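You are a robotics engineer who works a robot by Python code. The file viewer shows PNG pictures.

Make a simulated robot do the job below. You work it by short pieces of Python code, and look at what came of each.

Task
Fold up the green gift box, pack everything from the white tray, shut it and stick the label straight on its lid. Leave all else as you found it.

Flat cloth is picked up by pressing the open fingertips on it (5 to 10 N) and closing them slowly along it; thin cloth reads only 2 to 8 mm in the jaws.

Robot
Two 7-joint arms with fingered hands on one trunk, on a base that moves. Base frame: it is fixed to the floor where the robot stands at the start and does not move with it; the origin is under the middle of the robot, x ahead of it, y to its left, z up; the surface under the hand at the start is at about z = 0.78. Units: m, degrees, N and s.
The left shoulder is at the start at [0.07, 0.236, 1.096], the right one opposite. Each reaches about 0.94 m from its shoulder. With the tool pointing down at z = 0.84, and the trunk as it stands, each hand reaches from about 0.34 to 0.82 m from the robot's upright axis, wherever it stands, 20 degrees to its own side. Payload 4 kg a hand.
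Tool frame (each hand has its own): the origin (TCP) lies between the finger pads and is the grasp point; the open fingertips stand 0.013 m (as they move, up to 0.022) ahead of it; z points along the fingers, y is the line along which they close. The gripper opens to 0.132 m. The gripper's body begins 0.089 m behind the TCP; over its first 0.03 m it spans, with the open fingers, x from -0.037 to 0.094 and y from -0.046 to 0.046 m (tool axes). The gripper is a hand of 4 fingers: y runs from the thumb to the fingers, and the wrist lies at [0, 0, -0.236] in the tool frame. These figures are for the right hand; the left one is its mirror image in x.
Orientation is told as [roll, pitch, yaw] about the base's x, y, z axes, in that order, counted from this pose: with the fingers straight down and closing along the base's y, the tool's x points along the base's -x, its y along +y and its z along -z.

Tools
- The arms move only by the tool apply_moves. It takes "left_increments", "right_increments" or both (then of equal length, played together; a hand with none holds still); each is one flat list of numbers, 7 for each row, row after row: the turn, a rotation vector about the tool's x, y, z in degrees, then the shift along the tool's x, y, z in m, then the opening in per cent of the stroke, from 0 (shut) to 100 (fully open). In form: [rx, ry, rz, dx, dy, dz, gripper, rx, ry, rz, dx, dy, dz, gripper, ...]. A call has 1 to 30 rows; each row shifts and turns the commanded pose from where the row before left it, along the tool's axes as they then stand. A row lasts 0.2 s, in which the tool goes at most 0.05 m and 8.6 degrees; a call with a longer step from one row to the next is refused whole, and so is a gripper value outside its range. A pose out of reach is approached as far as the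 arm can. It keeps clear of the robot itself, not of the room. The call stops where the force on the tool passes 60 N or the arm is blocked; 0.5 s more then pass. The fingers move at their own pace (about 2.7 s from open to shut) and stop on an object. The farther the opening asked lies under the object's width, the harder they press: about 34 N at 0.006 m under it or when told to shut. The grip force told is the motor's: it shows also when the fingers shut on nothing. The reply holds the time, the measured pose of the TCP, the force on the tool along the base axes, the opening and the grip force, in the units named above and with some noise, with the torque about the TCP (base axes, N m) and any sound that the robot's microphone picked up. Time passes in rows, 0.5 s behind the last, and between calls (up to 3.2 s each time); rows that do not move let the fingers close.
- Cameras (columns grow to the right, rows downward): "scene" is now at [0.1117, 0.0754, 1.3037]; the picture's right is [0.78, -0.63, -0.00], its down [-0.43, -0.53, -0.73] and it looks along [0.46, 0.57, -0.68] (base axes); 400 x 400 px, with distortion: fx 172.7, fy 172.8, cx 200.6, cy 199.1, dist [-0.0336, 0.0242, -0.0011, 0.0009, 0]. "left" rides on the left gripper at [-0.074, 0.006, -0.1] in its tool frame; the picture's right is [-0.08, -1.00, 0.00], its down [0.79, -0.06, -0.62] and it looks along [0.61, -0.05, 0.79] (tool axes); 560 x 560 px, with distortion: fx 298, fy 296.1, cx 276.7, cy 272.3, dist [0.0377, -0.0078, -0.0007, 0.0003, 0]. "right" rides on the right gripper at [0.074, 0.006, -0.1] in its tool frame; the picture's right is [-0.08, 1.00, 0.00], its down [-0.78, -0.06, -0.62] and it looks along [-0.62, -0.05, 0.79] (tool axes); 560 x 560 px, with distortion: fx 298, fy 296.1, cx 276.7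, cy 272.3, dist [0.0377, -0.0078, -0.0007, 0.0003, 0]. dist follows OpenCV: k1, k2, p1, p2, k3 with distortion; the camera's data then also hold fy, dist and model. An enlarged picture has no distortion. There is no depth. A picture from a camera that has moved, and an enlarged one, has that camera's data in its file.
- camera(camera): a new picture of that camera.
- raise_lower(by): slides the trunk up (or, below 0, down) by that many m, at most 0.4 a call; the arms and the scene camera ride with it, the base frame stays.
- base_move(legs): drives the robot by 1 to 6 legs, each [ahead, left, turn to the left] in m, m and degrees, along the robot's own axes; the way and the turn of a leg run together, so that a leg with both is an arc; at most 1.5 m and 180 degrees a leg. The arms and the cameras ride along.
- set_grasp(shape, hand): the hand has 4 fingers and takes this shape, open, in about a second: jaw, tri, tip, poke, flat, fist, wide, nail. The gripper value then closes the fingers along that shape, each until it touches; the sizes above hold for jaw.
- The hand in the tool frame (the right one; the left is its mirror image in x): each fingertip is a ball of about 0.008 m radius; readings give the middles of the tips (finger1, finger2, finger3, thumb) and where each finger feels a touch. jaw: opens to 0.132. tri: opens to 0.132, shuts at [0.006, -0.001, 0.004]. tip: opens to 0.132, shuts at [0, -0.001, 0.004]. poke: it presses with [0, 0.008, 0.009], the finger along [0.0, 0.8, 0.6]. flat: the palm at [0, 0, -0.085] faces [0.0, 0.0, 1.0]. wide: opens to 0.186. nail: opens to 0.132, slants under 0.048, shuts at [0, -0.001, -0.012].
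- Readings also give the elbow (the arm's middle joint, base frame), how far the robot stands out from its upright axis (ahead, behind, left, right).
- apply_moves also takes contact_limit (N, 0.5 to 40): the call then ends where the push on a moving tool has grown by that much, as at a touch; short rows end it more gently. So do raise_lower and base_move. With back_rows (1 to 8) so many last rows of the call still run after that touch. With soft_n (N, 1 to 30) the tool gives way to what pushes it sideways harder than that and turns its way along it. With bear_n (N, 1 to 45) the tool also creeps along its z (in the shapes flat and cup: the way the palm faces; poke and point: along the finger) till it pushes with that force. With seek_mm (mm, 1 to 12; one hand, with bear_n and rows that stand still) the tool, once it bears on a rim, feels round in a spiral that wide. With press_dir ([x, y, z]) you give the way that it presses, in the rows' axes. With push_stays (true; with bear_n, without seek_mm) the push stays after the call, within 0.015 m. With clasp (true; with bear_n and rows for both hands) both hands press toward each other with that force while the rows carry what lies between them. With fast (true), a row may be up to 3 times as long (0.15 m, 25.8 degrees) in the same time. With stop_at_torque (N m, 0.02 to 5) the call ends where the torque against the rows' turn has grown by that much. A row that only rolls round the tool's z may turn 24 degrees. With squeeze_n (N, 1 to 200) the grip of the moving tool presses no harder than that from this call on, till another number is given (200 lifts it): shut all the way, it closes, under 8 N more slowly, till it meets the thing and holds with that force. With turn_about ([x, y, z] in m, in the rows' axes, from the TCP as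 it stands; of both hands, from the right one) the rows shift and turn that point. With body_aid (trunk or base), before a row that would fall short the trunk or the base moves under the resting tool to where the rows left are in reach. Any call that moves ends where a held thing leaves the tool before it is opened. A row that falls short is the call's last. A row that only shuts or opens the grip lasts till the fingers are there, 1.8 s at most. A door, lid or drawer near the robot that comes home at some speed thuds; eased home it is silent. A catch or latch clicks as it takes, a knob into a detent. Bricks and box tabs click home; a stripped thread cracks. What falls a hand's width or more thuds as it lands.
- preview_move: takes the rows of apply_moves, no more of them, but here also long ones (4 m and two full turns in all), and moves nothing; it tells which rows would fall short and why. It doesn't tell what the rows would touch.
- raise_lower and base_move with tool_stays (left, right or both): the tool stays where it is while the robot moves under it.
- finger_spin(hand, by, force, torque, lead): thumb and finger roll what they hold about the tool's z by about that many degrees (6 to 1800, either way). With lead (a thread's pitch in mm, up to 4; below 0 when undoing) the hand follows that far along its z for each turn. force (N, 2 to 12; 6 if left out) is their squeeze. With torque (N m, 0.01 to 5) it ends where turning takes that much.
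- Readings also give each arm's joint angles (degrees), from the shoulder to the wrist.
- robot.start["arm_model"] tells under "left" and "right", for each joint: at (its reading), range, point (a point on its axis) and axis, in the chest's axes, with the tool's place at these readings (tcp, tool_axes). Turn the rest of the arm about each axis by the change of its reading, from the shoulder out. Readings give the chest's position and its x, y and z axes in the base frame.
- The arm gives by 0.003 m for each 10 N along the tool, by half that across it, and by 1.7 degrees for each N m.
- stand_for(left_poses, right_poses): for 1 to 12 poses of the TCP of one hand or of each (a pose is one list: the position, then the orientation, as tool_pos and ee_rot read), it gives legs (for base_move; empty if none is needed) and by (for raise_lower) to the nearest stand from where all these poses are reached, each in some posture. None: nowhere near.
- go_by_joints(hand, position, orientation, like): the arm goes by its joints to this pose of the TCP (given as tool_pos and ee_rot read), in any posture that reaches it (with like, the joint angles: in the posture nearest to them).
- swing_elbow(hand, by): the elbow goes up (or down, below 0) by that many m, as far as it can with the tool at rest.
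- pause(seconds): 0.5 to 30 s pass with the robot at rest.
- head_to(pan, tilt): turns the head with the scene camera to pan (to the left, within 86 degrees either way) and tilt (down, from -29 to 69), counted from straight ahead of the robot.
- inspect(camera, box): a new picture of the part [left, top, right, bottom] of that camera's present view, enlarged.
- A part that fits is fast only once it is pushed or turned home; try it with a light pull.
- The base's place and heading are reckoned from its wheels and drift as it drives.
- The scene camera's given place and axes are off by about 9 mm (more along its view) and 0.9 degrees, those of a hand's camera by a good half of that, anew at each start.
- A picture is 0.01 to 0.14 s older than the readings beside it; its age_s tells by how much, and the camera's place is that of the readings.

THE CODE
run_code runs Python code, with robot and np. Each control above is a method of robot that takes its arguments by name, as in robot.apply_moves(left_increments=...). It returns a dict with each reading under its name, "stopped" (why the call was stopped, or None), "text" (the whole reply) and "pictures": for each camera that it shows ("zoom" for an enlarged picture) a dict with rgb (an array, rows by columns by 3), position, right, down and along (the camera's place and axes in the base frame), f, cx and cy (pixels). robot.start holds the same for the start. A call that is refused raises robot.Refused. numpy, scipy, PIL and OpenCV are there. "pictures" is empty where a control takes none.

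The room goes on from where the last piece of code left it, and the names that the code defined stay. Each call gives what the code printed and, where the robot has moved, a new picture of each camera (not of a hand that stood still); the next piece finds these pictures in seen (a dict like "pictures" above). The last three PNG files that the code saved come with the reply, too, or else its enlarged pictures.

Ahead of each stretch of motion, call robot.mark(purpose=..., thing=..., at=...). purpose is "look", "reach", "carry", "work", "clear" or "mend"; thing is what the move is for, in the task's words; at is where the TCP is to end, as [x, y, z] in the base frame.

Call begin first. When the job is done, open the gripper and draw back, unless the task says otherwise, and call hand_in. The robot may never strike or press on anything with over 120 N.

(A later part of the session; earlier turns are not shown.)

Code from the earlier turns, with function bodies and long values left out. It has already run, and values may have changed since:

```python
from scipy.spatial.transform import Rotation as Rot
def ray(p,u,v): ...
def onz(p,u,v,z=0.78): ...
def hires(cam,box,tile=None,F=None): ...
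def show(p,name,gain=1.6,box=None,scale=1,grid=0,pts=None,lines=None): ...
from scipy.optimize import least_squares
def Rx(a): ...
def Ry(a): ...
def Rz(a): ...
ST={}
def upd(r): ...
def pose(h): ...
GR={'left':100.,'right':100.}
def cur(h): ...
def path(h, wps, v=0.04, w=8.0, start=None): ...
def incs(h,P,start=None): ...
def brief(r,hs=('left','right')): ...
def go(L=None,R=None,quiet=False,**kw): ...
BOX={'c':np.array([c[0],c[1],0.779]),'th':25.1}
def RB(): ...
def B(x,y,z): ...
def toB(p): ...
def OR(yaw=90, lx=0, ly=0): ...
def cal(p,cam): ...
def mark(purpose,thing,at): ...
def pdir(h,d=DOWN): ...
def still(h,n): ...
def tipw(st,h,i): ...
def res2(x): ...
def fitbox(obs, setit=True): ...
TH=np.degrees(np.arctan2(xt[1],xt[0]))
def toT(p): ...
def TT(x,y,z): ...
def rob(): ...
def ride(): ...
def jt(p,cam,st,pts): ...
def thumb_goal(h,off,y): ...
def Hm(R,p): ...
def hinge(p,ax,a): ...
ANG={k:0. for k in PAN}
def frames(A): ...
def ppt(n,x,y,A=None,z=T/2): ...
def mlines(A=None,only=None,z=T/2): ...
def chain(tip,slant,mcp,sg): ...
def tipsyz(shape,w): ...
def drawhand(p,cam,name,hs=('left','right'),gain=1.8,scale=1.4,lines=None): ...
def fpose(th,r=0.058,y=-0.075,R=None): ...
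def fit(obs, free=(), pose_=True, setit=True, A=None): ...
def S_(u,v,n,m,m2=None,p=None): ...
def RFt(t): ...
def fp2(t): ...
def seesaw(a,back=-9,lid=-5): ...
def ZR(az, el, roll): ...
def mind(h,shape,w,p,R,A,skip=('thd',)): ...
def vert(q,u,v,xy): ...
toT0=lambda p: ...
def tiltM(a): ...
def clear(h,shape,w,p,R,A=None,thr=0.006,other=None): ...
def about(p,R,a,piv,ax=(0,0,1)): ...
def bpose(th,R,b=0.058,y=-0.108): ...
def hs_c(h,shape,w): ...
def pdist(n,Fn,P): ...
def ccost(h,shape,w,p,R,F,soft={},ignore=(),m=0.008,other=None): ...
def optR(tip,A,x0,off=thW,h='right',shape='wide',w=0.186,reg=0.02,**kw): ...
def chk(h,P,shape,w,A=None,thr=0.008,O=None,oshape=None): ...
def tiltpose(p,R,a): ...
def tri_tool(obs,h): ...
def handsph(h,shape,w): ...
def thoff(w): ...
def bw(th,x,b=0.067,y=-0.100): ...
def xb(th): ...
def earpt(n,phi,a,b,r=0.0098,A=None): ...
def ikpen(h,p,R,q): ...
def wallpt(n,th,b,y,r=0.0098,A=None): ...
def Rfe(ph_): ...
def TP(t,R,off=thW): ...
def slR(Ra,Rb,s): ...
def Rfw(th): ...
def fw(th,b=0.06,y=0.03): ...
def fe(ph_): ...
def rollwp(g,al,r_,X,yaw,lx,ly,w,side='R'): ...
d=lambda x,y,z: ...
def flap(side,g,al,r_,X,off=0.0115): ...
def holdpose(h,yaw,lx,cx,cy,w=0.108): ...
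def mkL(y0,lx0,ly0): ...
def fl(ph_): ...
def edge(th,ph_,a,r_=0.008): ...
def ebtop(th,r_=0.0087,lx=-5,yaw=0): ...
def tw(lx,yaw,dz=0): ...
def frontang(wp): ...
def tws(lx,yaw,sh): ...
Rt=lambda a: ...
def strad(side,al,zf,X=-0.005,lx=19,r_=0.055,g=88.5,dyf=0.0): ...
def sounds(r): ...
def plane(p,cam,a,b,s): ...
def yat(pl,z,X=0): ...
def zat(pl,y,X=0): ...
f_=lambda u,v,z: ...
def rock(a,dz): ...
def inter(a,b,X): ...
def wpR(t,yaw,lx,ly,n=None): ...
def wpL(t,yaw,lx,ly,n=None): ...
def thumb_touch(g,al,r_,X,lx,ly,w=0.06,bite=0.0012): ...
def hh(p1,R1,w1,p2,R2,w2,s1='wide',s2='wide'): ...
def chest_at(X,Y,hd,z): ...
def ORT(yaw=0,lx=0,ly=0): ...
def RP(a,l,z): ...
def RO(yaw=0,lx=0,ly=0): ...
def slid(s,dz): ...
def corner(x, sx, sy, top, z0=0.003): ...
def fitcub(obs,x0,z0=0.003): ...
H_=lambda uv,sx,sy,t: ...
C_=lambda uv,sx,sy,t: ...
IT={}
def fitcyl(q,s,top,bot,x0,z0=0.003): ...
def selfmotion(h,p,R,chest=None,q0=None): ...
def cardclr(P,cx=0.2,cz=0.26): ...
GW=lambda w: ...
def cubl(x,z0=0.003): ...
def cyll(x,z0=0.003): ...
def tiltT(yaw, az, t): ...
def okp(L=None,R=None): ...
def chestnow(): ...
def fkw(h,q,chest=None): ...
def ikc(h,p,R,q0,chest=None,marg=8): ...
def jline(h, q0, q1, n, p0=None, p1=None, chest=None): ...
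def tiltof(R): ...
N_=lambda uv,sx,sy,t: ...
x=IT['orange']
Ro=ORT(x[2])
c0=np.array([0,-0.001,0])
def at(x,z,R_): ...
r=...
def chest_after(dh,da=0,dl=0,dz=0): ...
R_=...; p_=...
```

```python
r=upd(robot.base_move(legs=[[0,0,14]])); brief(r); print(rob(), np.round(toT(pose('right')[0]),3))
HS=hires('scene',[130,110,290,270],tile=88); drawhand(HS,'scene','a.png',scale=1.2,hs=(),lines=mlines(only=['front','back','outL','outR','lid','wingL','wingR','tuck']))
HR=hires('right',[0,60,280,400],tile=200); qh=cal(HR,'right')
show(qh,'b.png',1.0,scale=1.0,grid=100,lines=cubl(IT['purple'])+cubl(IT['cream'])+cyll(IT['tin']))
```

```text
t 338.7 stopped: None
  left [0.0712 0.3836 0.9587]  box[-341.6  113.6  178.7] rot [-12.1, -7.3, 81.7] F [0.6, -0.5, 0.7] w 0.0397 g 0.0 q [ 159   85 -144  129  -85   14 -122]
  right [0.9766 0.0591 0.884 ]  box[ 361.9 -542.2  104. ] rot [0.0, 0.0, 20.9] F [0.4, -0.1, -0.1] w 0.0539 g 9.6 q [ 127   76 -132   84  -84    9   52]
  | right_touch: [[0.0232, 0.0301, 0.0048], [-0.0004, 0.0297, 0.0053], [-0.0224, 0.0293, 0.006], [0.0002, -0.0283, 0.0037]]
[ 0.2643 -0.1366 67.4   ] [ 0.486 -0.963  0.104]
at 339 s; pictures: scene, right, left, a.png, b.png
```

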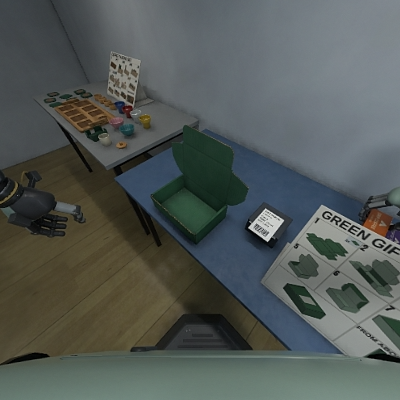

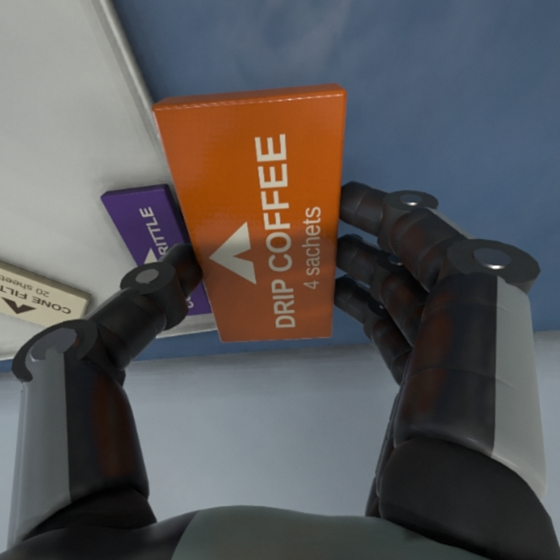

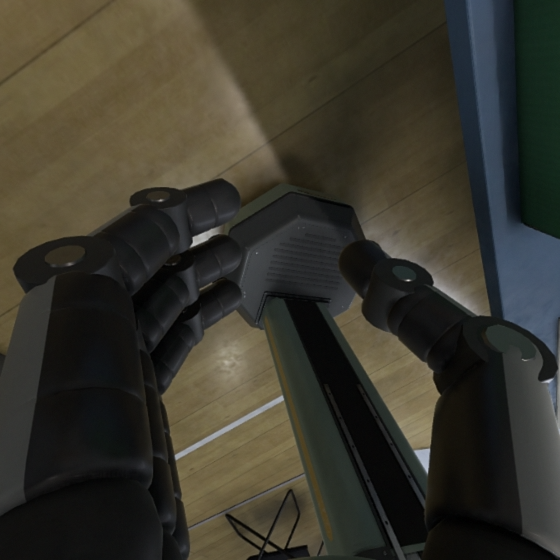

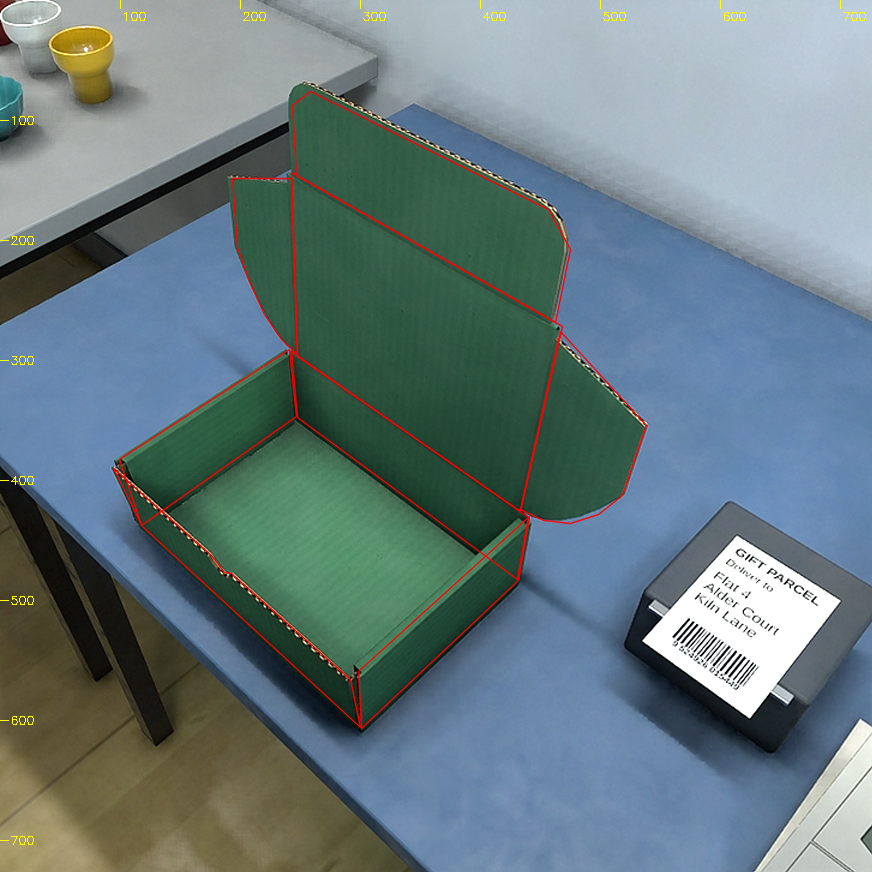

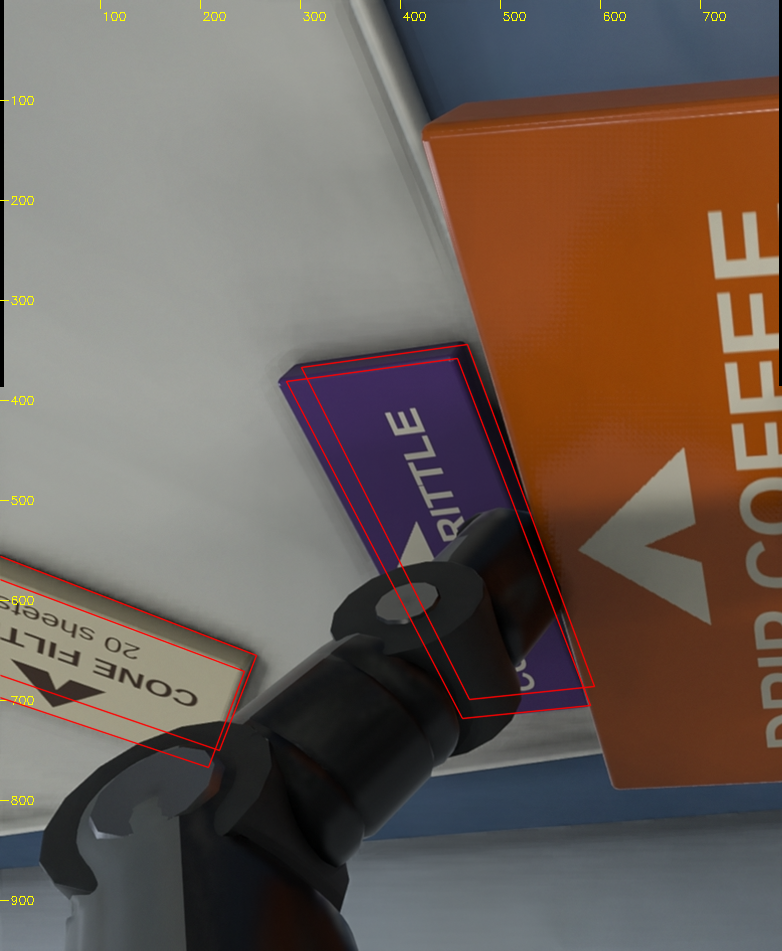

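```python
from scipy.interpolate import CubicSpline, PchipInterpolator
from scipy.spatial.transform import RotationSpline
def flow(h,wps,v=0.045,w=8.0,ease=(True,True),start=None):
    a=start or cur(h); P=[a[0]]+[np.array(x[0],float) for x in wps]; Rs=[a[1]]; G=[a[2]]
    for x in wps: Rs.append(Rs[-1] if x[1] is None else x[1]); G.append(G[-1] if x[2] is None else x[2])
    seg=[max(np.linalg.norm(P[i+1]-P[i])/v,np.degrees(Rot.from_matrix(Rs[i].T@Rs[i+1]).magnitude())/w,0.2) for i in range(len(wps))]
    t=np.r_[0,np.cumsum(seg)]; fp=PchipInterpolator(t,np.array(P)); 
    def fr(s):
        i=min(np.searchsorted(t,s,side='right')-1,len(seg)-1); return slR(Rs[i],Rs[i+1],(s-t[i])/seg[i])
    S=np.linspace(0,t[-1],400); PP=fp(S); RR=[fr(s) for s in S]
    ds=np.array([max(np.linalg.norm(PP[i+1]-PP[i])/v,np.degrees(Rot.from_matrix(RR[i].T@RR[i+1]).magnitude())/w) for i in range(399)])
    u=np.r_[0,np.cumsum(ds+1e-9)]; tot=u[-1]
    pre=[0.55] if ease[0] and tot>2 else []; post=[0.6,0.3] if ease[1] and tot>2.5 else []
    n=int(np.ceil(tot-sum(pre)-sum(post))); steps=pre+[(tot-sum(pre)-sum(post))/n]*n+post
    ss=np.interp(np.cumsum(steps),u,S); return [(fp(s),fr(s),float(np.interp(s,t,G))) for s in ss]
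def armchk(h,P,q0=None,every=2):
    q=np.array(ST[h+'_joint angles'] if q0 is None else q0,float); F=frames(ANG)
    for i,b in enumerate(P):
        if i%every and i<len(P)-1: continue
        q,e=ikc(h,b[0],b[1],q,marg=4); pts=fkw(h,q)[2]; Pt=np.array([toT(a) for a in pts]); fa=np.linspace(pts[3],pts[4],12); Pb=(fa-BOX['c'])@RB()
        print(i,np.round(toT(b[0]),3),np.round(q).astype(int),round(e,1),'card %.3f'%cardclr(Pt,0.24,0.263),'lid %.3f'%min(pdist(n,F[n],Pb).min() for n in('lid','tuck','wingR','wingL')))
def carry_in(tgtB,zhov,yawB=0):
    return [(TT(0.43,-0.80,0.215),tiltT(yawB*0.4,70,6),None),(TT(0.32,-0.685,0.28),tiltT(yawB*0.7,90,9),None),(TT(0.185,-0.66,0.28),tiltT(yawB,100,9),None),(TT(0.105,-0.56,0.215),tiltT(yawB,100,5),None),(B(tgtB[0]-0.003,tgtB[1]-0.004,0.135),OR(yawB),None),(B(tgtB[0],tgtB[1],zhov),OR(yawB),None)]
PR=flow('right',carry_in((0.002,-0.040),0.045)); print(len(PR))
chk('right',PR,'wide',0.058,thr=0.02); armchk('right',PR); ok=okp(R=PR)
```

```text
22
right 20 ['spR~thm 16', 'inR~thm 15']
right 21 ['outR~thp 18', 'spR~thp 12', 'inR~thm 11']
0 [ 0.484 -0.943  0.118] [ 133   71 -141   86  -81   13   56] 0.0 card 0.189 lid 0.472
2 [ 0.466 -0.873  0.167] [ 137   64 -141   91  -80   19   65] 0.0 card 0.214 lid 0.443
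4 [ 0.434 -0.806  0.211] [ 140   58 -140   96  -77   23   75] 0.0 card 0.235 lid 0.411
6 [ 0.39  -0.744  0.252] [ 141   51 -135   99  -76   28   85] 0.0 card 0.250 lid 0.384
8 [ 0.33  -0.69   0.279] [ 141   46 -128  104  -74   31   98] 0.0 card 0.259 lid 0.362
10 [ 0.246 -0.672  0.28 ] [ 140   44 -121  115  -72   32  114] 0.0 card 0.262 lid 0.352
12 [ 0.164 -0.648  0.276] [ 139   38 -113  122  -68   32  130] 0.0 card 0.268 lid 0.347
14 [ 0.115 -0.589  0.239] [ 132   24 -111  117  -64   28  139] 0.0 card 0.271 lid 0.300
16 [ 0.109 -0.52   0.189] [ 124   11 -115  102  -63   28  136] 0.0 card 0.271 lid 0.238
18 [ 0.122 -0.465  0.129] [ 117   -1 -122   84  -61   30  129] 0.0 card 0.264 lid 0.183
20 [ 0.125 -0.462  0.058] [ 110   -3 -125   82  -57   24  129] 0.0 card 0.236 lid 0.136
21 [ 0.125 -0.462  0.045] [ 108   -3 -126   81  -56   23  129] 0.0 card 0.230 lid 0.129
every row is in reach
right fingertips at the last pose, as now bent (base frame): [[0.412, 0.403, 0.82], [0.433, 0.412, 0.82], [0.454, 0.421, 0.82], [0.461, 0.346, 0.822]]
at 339 s; pictures: scene
```

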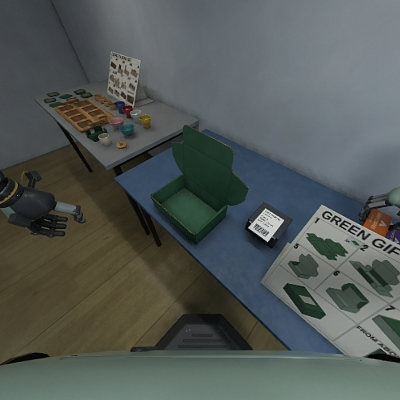

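```python
PR=flow('right',carry_in((0.002,-0.038),0.025))
mark('carry','drip coffee pack',B(0.002,-0.038,0.018))
r=go(R=PR)
if not r['stopped']:
    p_,R_,_=cur('right'); r=go(R=path('right',[(B(0.002,-0.038,0.0155),R_,None,2)]),contact_limit=2.5)
HS=hires('scene',[145,160,245,250],tile=60); drawhand(HS,'scene','a.png',scale=1.0,hs=(),lines=None)
```

```text
t 343.4 stopped: None
  right [0.4459 0.3804 0.8038]  box[  1.3 -37.4  23.8] rot [0.0, 0.0, 23.1] F [-0.2, -0.4, -1.0] w 0.0536 g 10.2 q [ 105   -2 -125   81  -56   20  128]
  | right_touch: [[0.0227, 0.0296, 0.0054], [0.0005, 0.0301, 0.0048], [-0.0229, 0.03, 0.0048], [-0.0004, -0.0289, 0.0028]]
  | right joints allow a turn about the tool's z of: [60.0, -310.0]
t 344.6 stopped: stopped in row 2 (right hand): the force on the tool changed by as much as was asked; the commanded pose now lies on the row's line, as far along as the tool got
  right [0.4468 0.3826 0.797 ]  box[  3.  -35.7  17. ] rot [0.1, 0.0, 23.1] F [0.8, -0.4, -0.1] w 0.0533 g 10.0 q [ 105   -2 -126   80  -56   20  128]
  | right_touch: [[0.0223, 0.0307, 0.0061], [-0.0002, 0.0301, 0.0049], [-0.0232, 0.0301, 0.0052], [0.0006, -0.0283, 0.0028]]
  | right joints allow a turn about the tool's z of: [60.0, -310.0]
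  | stopped in row 2 (right hand): the force on the tool changed by as much as was asked; the commanded pose now lies on the row's line, as far along as the tool got
at 345 s; pictures: scene, right, a.png
```

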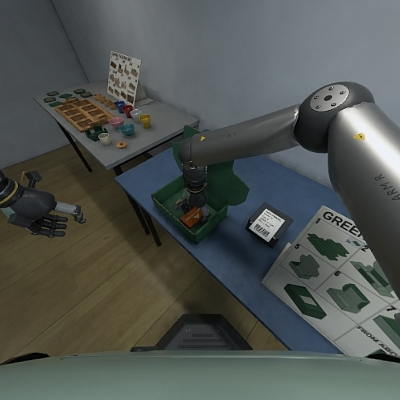

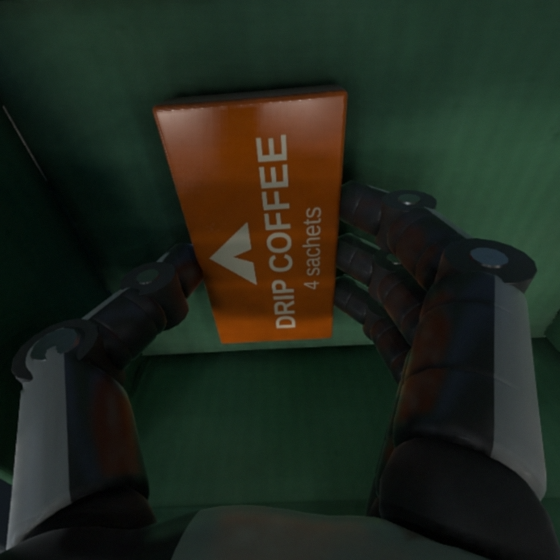

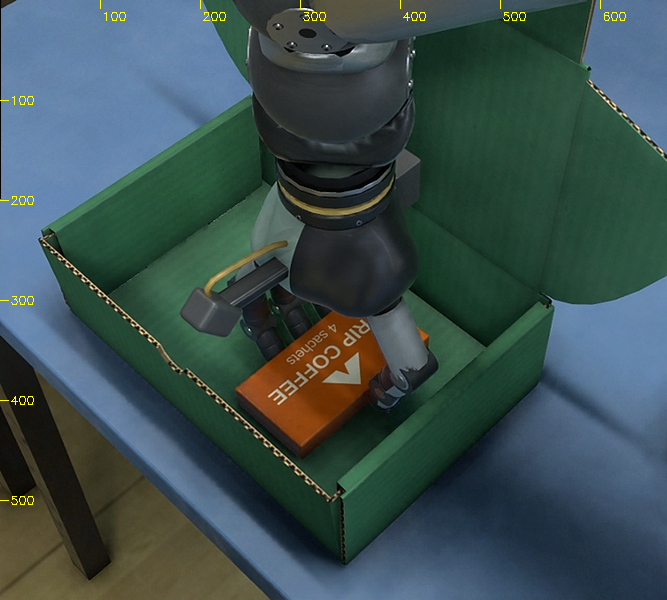

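```python
def way_out(p0,R0,hov,Rh,yawH,g0,g1,yawB=0):
    mid=toT(hov); y=lambda s:yawB+(yawH-yawB)*s
    return [(p0+[0,0,0.03],R0,g0),(B(*(toB(p0)[:2]+[-0.004,-0.004]),0.135),OR(yawB),g0),(TT(0.105,-0.56,0.215),tiltT(y(0),100,5),g0),(TT(0.185,-0.66,0.28),tiltT(y(0.05),100,9),g0),(TT(0.32,-0.69,0.28),tiltT(y(0.2),90,9),g0),
            (TT(0.44,-0.83,0.215),tiltT(y(0.45),70,7),g1),(TT(0.47*0.35+mid[0]*0.65,mid[1]+0.11,0.135),tiltT(y(0.85),50,5),g1),(hov,Rh,g1)]
x=IT['cream']; Rc=ORT(x[2]); p_,R_,_=cur('right')
G70=GW(0.070)
st=(p_+[0,0,0.001],R_,G70)
PR=[st]+flow('right',way_out(st[0],R_,at(x,0.06,Rc),Rc,x[2],G70,GW(0.074)),start=st); print(len(PR))
chk('right',PR,'wide',0.072,thr=0.012); armchk('right',PR,every=3); ok=okp(R=PR[:30])
```

```text
29
right 0 ['floor~thd 2', 'inR~thp 9', 'table~thd 5']
right 1 ['inR~thm 12']
0 [ 0.126 -0.457  0.018] [ 104   -3 -126   79  -56   21  128] 0.0 card 0.214 lid 0.114
3 [ 0.122 -0.461  0.13 ] [ 112    1 -115   82  -69   25  125] 0.0 card 0.246 lid 0.183
6 [ 0.105 -0.555  0.211] [ 122   19 -105  111  -71   24  137] 0.0 card 0.256 lid 0.267
9 [ 0.164 -0.647  0.276] [ 132   40 -104  122  -76   30  127] 0.0 card 0.254 lid 0.347
12 [ 0.288 -0.681  0.28 ] [ 139   47 -121  110  -76   30   96] 0.0 card 0.255 lid 0.356
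15 [ 0.389 -0.751  0.255] [ 143   52 -136  100  -76   29   69] 0.0 card 0.251 lid 0.392
18 [ 0.453 -0.853  0.206] [ 144   65 -141   94  -81   20   42] 0.0 card 0.224 lid 0.455
21 [ 0.5   -0.97   0.173] [ 146   74 -147   82  -84   15   12] 9.6 card 0.198 lid 0.531
24 [ 0.538 -1.088  0.131] [ 140   79 -147   62  -84   14  -19] 10.3 card 0.175 lid 0.599
27 [ 0.567 -1.178  0.068] [ 111   73 -139   36  -77   27  -42] 0.0 card 0.151 lid 0.567
28 [ 0.57  -1.189  0.06 ] [ 105   70 -139   31  -75   32  -44] 0.0 card 0.142 lid 0.551
right hand would fall short: row 21, 22, 23, 24, 25, 26, 27 (row 21: joint 3, 5 at its end (1 is at the shoulder); short by 0.007 m and 0.0 degrees; another posture of the arm reaches the last pose; with body_aid the robot looks for a place from which the rows are in reach)
right fingertips at the last pose, as now bent (base frame): [[1.101, -0.129, 0.837], [1.108, -0.107, 0.837], [1.114, -0.085, 0.837], [1.176, -0.127, 0.839]]
at 345 s; pictures: scene
```

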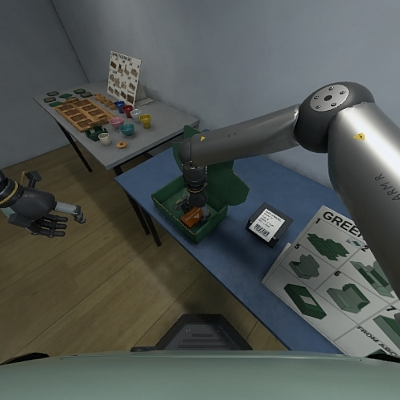

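```python
def way_out(p0,R0,hov,Rh,yawH,g0,g1,yawB=0):
    mid=toT(hov); y=lambda s:yawB+(yawH-yawB)*s
    return [(p0+[0,0,0.03],R0,g0),(B(*(toB(p0)[:2]+[-0.004,-0.004]),0.135),OR(yawB),g0),(TT(0.105,-0.56,0.215),tiltT(y(0),100,5),g0),(TT(0.185,-0.66,0.28),tiltT(y(0.05),100,9),g0),(TT(0.32,-0.685,0.275),tiltT(y(0.2),90,9),g0),
            (TT(0.44,-0.82,0.185),tiltT(y(0.45),70,8),g1),(TT(0.46*0.35+mid[0]*0.65,mid[1]+0.13,0.095),tiltT(y(0.85),50,6),g1),(hov,Rh,g1)]
PR=[st]+flow('right',way_out(st[0],R_,at(x,0.055,Rc),Rc,x[2],G70,GW(0.074)),start=st); print(len(PR))
chk('right',PR,'wide',0.072,thr=0.012)
if okp(R=PR[:30]):
    mark('clear','drip coffee pack',PR[3][0])
    r=go(R=[(p_,R_,G70)]+PR[1:4],quiet=True) if False else None
    # open first (a grip-only row), then leave
    IR=[0,0,0,0,0,0,G70]+incs('right',PR[1:4]); r=upd(robot.apply_moves(right_increments=IR)); GR['right']=G70; brief(r,['right'])
    if not r['stopped']:
        mark('reach','cone filters pack',at(x,0.017,Rc))
        r=go(R=PR[4:]); print(np.round(toT(ST['right_elbow']),3))
        HR=hires('right',[60,20,500,460],tile=230); qh=cal(HR,'right')
        show(qh,'b.png',1.0,scale=1.0,grid=100,lines=cubl(IT['purple'])+cubl(IT['cream'])+cyll(IT['tin']))
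```

```text
29
right 0 ['floor~thd 2', 'inR~thp 9', 'table~thd 5']
right 1 ['inR~thm 12']
every row is in reach
right fingertips at the last pose, as now bent (base frame): [[1.101, -0.129, 0.832], [1.108, -0.107, 0.832], [1.114, -0.085, 0.832], [1.176, -0.127, 0.834]]
t 347.3 stopped: None
  right [0.4435 0.3754 0.9119]  box[ -2.8 -41.  131.9] rot [0.0, -0.1, 23.1] F [0.4, 0.0, 0.5] w 0.0696 g 0.0 q [ 116    1 -119   86  -63   28  129]
  | right joints allow a turn about the tool's z of: [50.0, -320.0]
t 353.4 stopped: None
  right [ 1.147  -0.1137  0.832 ]  box[ 450.2 -768.3   52. ] rot [0.0, 0.2, 73.7] F [0.7, 0.4, 0.2] w 0.0725 g 0.1 q [  99   68 -138   26  -74   36  -45]
  | right joints allow a turn about the tool's z of: [220.0, -130.0]
[ 0.294 -1.097  0.397]
at 353 s; pictures: scene, right, b.png
```

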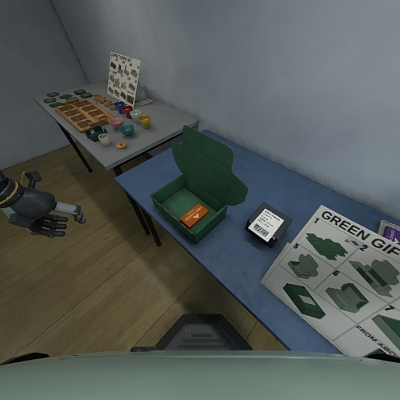

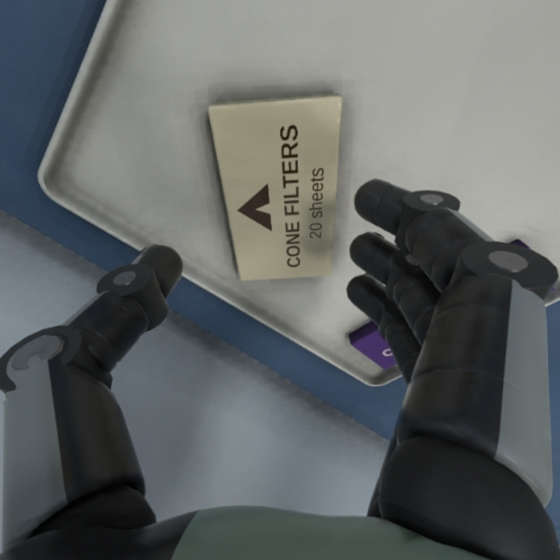

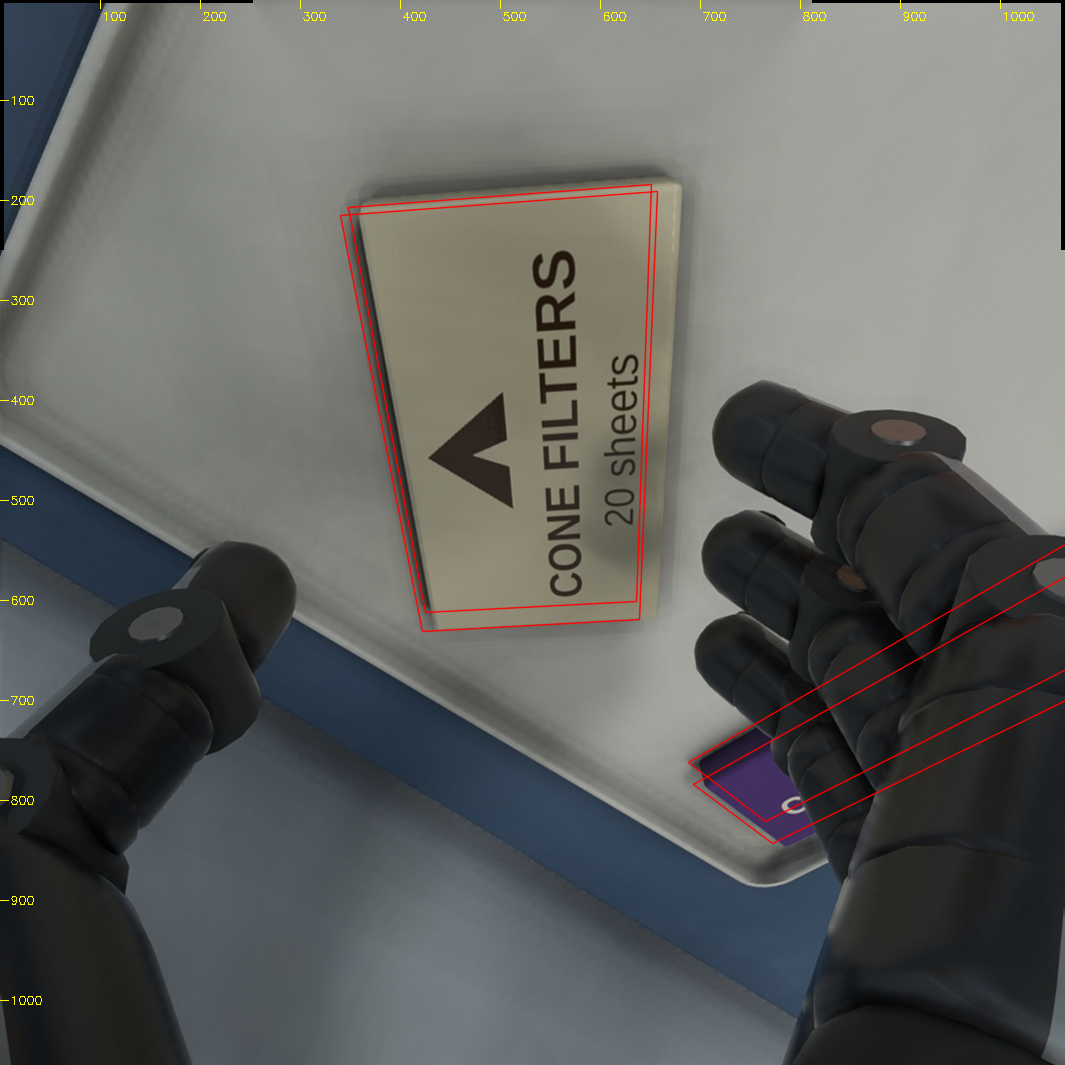

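```python
def refit_top(q,uvs,H,z0=0.003):
    P=np.array([toT(onz(q,u,v,0.78+z0+H))[:2] for u,v in uvs]); c=P.mean(0) # order: near-right, near-left, far-left, far-right
    a=(P[2]+P[3]-P[0]-P[1])/2; b=(P[1]+P[2]-P[0]-P[3])/2
    x=np.array([c[0],c[1],np.degrees(np.arctan2(a[1],a[0])),np.linalg.norm(a),np.linalg.norm(b),H]); print(np.round(x*[1000,1000,1,1000,1000,1000],1)); return x
x=IT['cream']=refit_top(qh,[(361,208),(682,184),(658,618),(436,629)],0.008); Rc=ORT(x[2])
PR=path('right',[(at(x,0.034,Rc),Rc,GW(0.072),1),(at(x,0.022,Rc),Rc,None,1)])
if okp(R=PR+[(at(x,0.013,Rc),Rc,GW(0.072))]):
    r=go(R=PR,quiet=True)
    r=go(R=still('right',3),bear_n=3,press_dir=pdir('right'))
    print(np.round(toT(pose('right')[0])*1000,1),np.round(toT(ST['right_elbow']),3))
```

```text
[  567.  -1187.1    50.4    95.2    55.8     8. ]
every row is in reach
right fingertips at the last pose, as now bent (base frame): [[1.087, -0.124, 0.79], [1.094, -0.102, 0.79], [1.099, -0.079, 0.79], [1.18, -0.127, 0.792]]
t 355.5 stopped: None
  right [ 1.137  -0.1145  0.8009]  box[ 440.7 -765.    20.9] rot [0.0, -0.2, 73.7] F [0.2, -0.3, 0.7] w 0.0722 g 0.2 q [  97   73 -130   34  -71   29  -41]
  | left_mean force: [-0.14, -0.05, -0.2]
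  | right_mean force: [0.22, -0.09, 0.4]
  | right joints allow a turn about the tool's z of: [230.0, -130.0]
[  565.7 -1185.5    20.9] [ 0.285 -1.125  0.389]
at 355 s; pictures: scene, right
```

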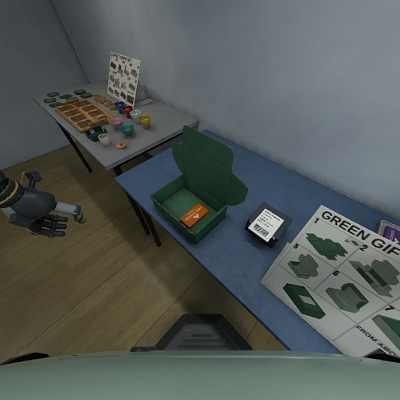

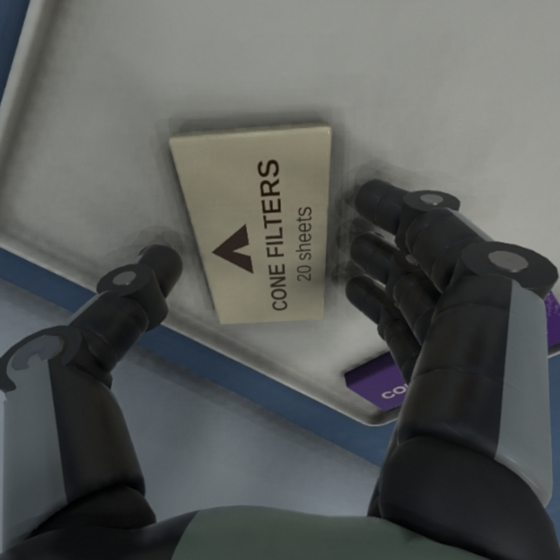

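```python
p_,R_,_=cur('right')
r=go(R=path('right',[(p_+[0,0,-0.0045],R_,None,2)]))
print(np.round(toT(pose('right')[0])*1000,1))
```

```text
t 356.3 stopped: None
  right [ 1.1348 -0.1142  0.7977]  box[ 438.8 -763.9   17.7] rot [0.3, -0.2, 73.7] F [0.0, -0.7, 4.3] w 0.0713 g 0.0 q [  96   72 -131   34  -71   30  -41]
  | right_touch: [[0.0234, 0.045, 0.0139], -, [-0.021, 0.0457, 0.014], -]
  | right joints allow a turn about the tool's z of: [230.0, -130.0]
[  563.7 -1184.3    17.7]
at 356 s; pictures: scene
```

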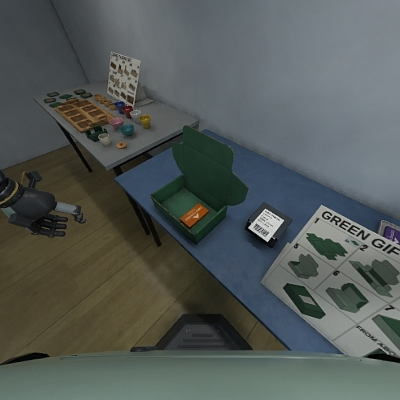

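```python
p_,R_,_=cur('right')
r=go(R=[(p_+[0,0,0.0003],R_,GW(0.066)),(p_+[0,0,0.0003],R_,GW(0.04))],squeeze_n=8)
if not r['stopped'] and ST['right_width']>0.047:
    p_,R_,_=cur('right'); mark('carry','cone filters pack',B(0.002,0.036,0.017))
    r=go(R=path('right',[(p_+[0,0,0.008],R_,None,1),(p_+[0,0,0.02],R_,None,1),(p_+Rz(TH)@np.array([-0.003,0.006,0.042]),R_,None,1)]))
```

```text
t 357.4 stopped: None
  right [ 1.1343 -0.1141  0.7978]  box[ 438.4 -763.6   17.8] rot [0.3, -0.2, 73.7] F [-1.7, 0.3, 3.8] w 0.0529 g 8.2 q [  96   73 -130   34  -71   30  -41]
  | right_touch: [[0.0233, 0.032, 0.0087], [0.001, 0.0321, 0.0087], [-0.0222, 0.0321, 0.0085], [-0.0001, -0.0267, 0.0048]]
  | right joints allow a turn about the tool's z of: [230.0, -130.0]
t 358.5 stopped: None
  right [ 1.1292 -0.1116  0.84  ]  box[ 434.7 -759.3   60. ] rot [0.0, -0.2, 73.7] F [0.3, -0.5, -0.6] w 0.0515 g 7.5 q [ 107   75 -129   37  -79   21  -44]
  | right_touch: [[0.0239, 0.0275, 0.0064], [0.0002, 0.0277, 0.0055], [-0.0228, 0.0277, 0.0061], [0.0003, -0.0277, 0.0057]]
  | right joints allow a turn about the tool's z of: [220.0, -130.0]
at 358 s; pictures: scene, right
```

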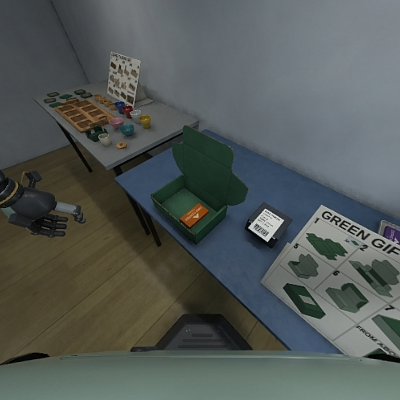

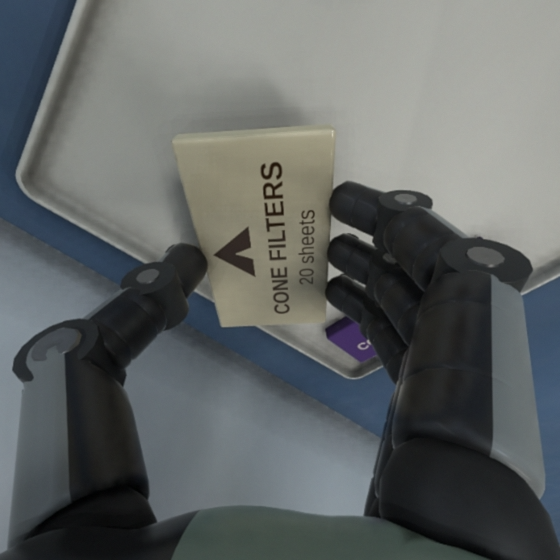

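```python
HS=hires('scene',[160,185,220,240],tile=60); qs2=cal(HS,'scene')
def inbox(cx,cy,ang,L,W,H,z0=0.0025):
    c=[(-1,-1),(-1,1),(1,1),(1,-1),(-1,-1)]; return [[B(*(np.array([cx,cy,z])+Rz(ang)@np.array([a*L/2,b*W/2,0]))) for a,b in c] for z in(z0,z0+H)]
show(qs2,'a.png',1.6,scale=2,grid=100,lines=inbox(0.003,-0.037,0,0.110,0.058,0.014)+mlines(only=['front']))
p_,R_,_=cur('right'); yawH=50.4
def carry_from(p0,yawH,tgtB,zhov,yawB=0):
    m=toT(p0); y=lambda s:yawB+(yawH-yawB)*s
    return [(TT(0.46*0.35+m[0]*0.65,m[1]+0.13,0.10),tiltT(y(0.85),50,6),None),(TT(0.44,-0.82,0.19),tiltT(y(0.5),70,8),None),(TT(0.32,-0.685,0.275),tiltT(y(0.2),90,9),None),(TT(0.185,-0.66,0.28),tiltT(y(0.05),100,9),None),(TT(0.11,-0.555,0.215),tiltT(y(0),100,5),None),
            (B(tgtB[0]-0.004,tgtB[1]-0.03,0.125),OR(yawB),None),(B(tgtB[0],tgtB[1]-0.002,zhov+0.035),OR(yawB),None),(B(tgtB[0],tgtB[1],zhov),OR(yawB),None)]
PR=flow('right',carry_from(p_,yawH,(0.002,0.043),0.026)); print(len(PR))
chk('right',PR,'wide',0.054,thr=0.014); ok=okp(R=PR[:30])
```

```text
28
right 27 ['floor~thd 10', 'table~thd 13']
every row is in reach
right fingertips at the last pose, as now bent (base frame): [[0.384, 0.481, 0.799], [0.405, 0.489, 0.8], [0.426, 0.498, 0.799], [0.432, 0.426, 0.802]]
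at 358 s; pictures: scene, a.png
```

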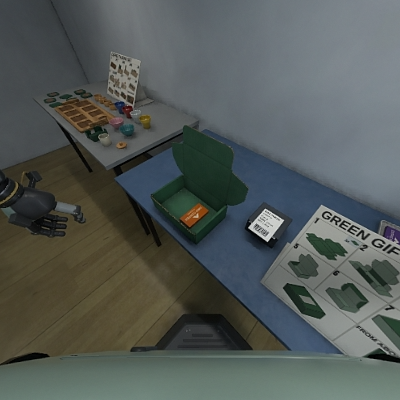

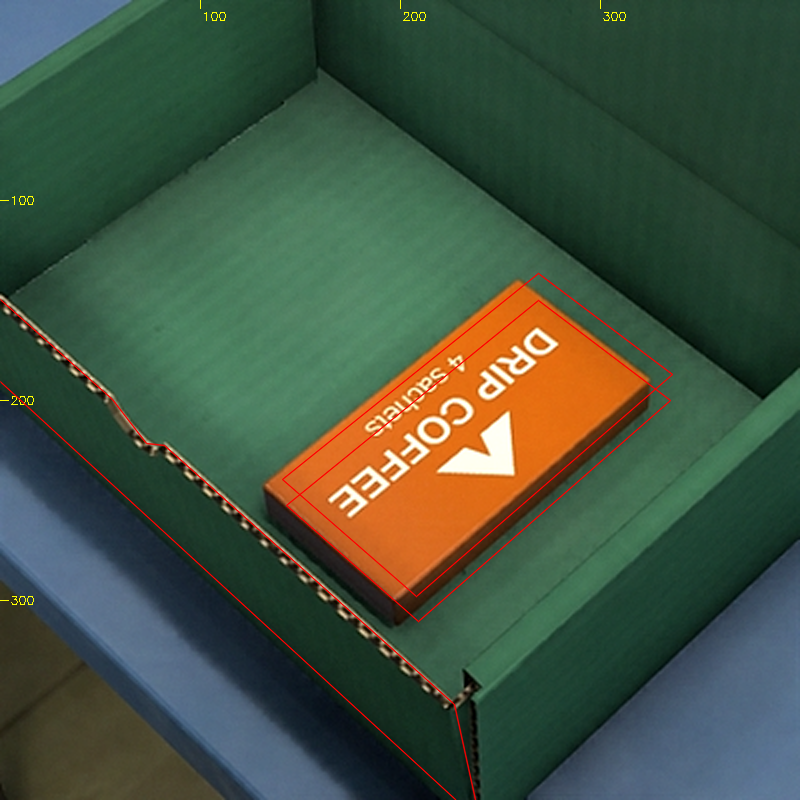

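```python
PR=flow('right',carry_from(p_,yawH,(0.006,0.043),0.026))
mark('carry','cone filters pack',B(0.006,0.043,0.017))
r=go(R=PR)
if not r['stopped']:
    p_,R_,_=cur('right'); r=go(R=path('right',[(p_+[0,0,0.0145-toB(p_)[2]],R_,None,2)]),contact_limit=2.5)
HS=hires('scene',[145,160,245,250],tile=60); drawhand(HS,'scene','a.png',scale=1.0,hs=(),lines=None)
```

```text
t 359.7 stopped: stopped in row 5 (right hand): the held thing left the tool; the commanded pose is now the measured one
  right [ 1.064  -0.0231  0.8699]  box[ 409.7 -652.2   89.9] rot [0.4, -4.5, 66.8] F [-0.4, -0.2, -0.2] w 0.038 g 7.7 q [ 119   85 -120   68  -85    5  -17]
  | right joints allow a turn about the tool's z of: [180.0, -150.0]
  | stopped in row 5 (right hand): the held thing left the tool; the commanded pose is now the measured one
at 360 s; pictures: scene, right, a.png
```

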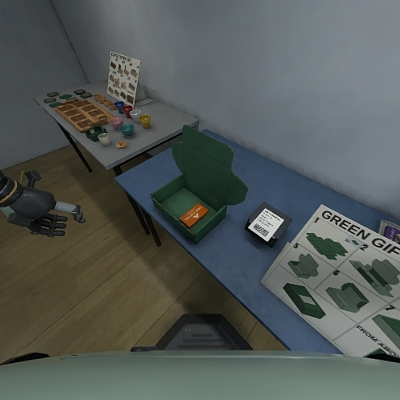

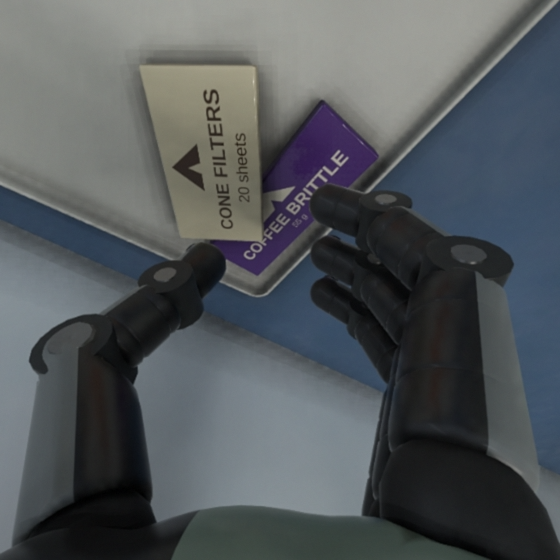

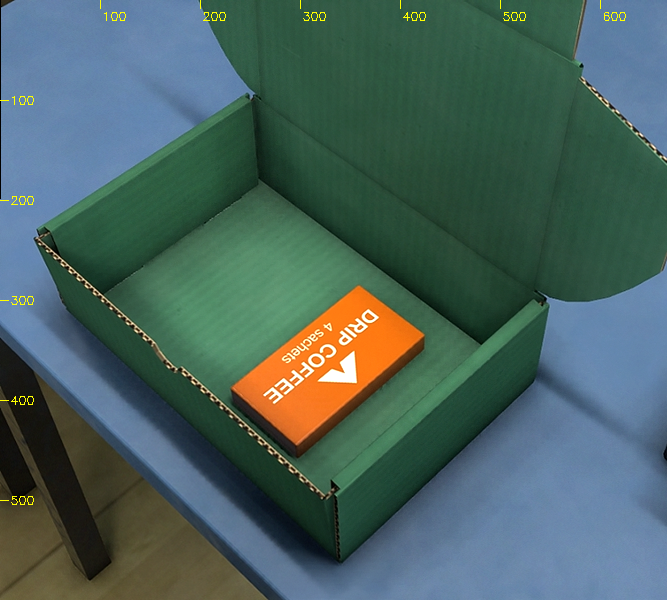

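```python
HR=hires('right',[100,20,440,360],tile=180); qh=cal(HR,'right')
show(qh,'b.png',1.0,scale=1.0,grid=100,lines=cubl(IT['purple']))
show(qh,'a.png',1.3,scale=1.0,grid=100)
print(r['text'][-400:])
```

```text
150.0]
trunk travel left (down, up): [-0.655, 0.285]
robot x, y, heading: [0.2644, -0.1366, 67.4]
stands out: [0.479, 0.288, 0.652, 0.769]
chest position: [0.2625, -0.133, 1.174]
chest axes: [[0.3867, 0.9222, -0.0019], [-0.9222, 0.3867, 0.0021], [0.0026, 0.0009, 1.0]]
head pan, tilt: [0.1, 49.9]
stopped in row 5 (right hand): the held thing left the tool; the commanded pose is now the measured one
at 360 s; pictures: b.png, a.png
```

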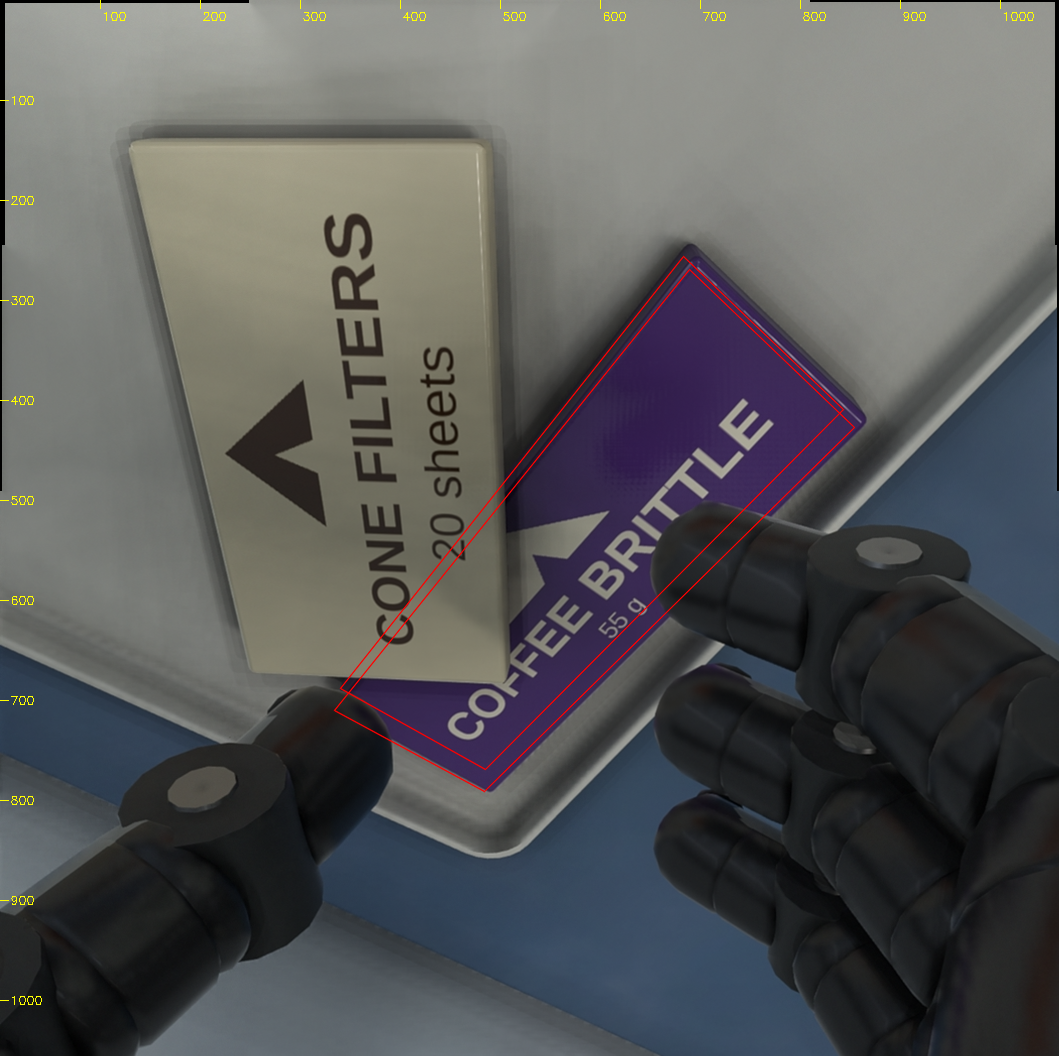

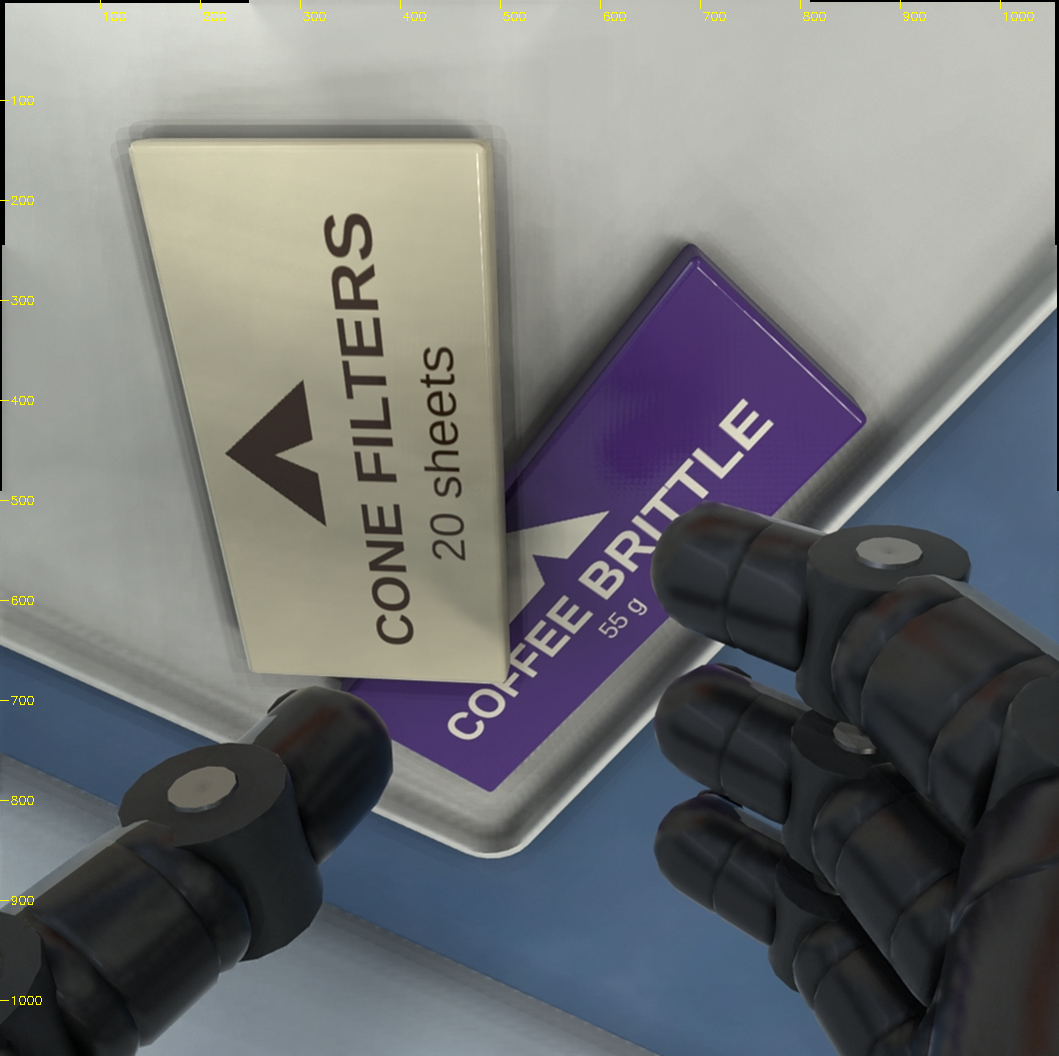

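```python
uv=[(129,146),(491,146),(507,684),(249,671)]; sg=[(-1,-1),(-1,1),(1,1),(1,-1)]
def topc(x,a,b): return TT(*(np.array(x[:3])+Rz(x[3])@Ry(-x[4])@Rx(x[5])@np.array([a*0.0952/2,b*0.0556/2,0])))
def f(x):
    o=[]
    for (u,v),(a,b) in zip(uv,sg):
        org,dr=ray(qh,u,v); P=topc(x,a,b); o+=list(((P-org)-dr*((P-org)@dr))*1000)
    return np.array(o)
s=least_squares(f,[0.55,-1.1,0.016,45,5,0],x_scale=[.001,.001,.001,1,1,1]); xc=s.x; print(np.round(xc*[1000,1000,1000,1,1,1],1),np.round(np.linalg.norm(f(xc).reshape(-1,3),axis=1),2))
print([np.round(toT(topc(xc,a,b))*1000,1) for a,b in sg])
IT['purple']=refit_top(qh,[(695,259),(867,422),(490,793),(343,712)],0.0087)
for z in(0.012,0.016): print('rim',[np.round(toT(onz(qh,u,v,0.78+z))[:2]*1000,1) for u,v in((1050,298),(800,562),(560,808),(490,850),(420,830),(0,640))])
print('rim foot',[np.round(toT(onz(qh,u,v,0.783))[:2]*1000,1) for u,v in((1050,235),(880,410),(540,765))])
```

```text
[  548.6 -1103.9    19.3    39.5     3.6     4.9] [0.44 0.25 0.28 0.46]
[array([  529.7, -1155.4,    13.9]), array([  494.2, -1112.8,    18.6]), array([  567.5, -1052.4,    24.6]), array([  603. , -1095. ,    19.9])]
[  545.4 -1052.      2.1   121.     43.9     8.7]
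rim [array([  450.7, -1025.1]), array([  511.4, -1018.6]), array([  598., -1011.]), array([  622.1, -1015.5]), array([  627.6, -1034.6]), array([  636.1, -1140.2])]
rim [array([  451.1, -1027.3]), array([  510.4, -1021.1]), array([  595. , -1013.6]), array([  618.6, -1018. ]), array([  624. , -1036.7]), array([  632.3, -1139.8])]
rim foot [array([  444.2, -1029.3]), array([  481.8, -1027.1]), array([  595.8, -1019.4])]
at 360 s; pictures: none, as the robot has not moved
```

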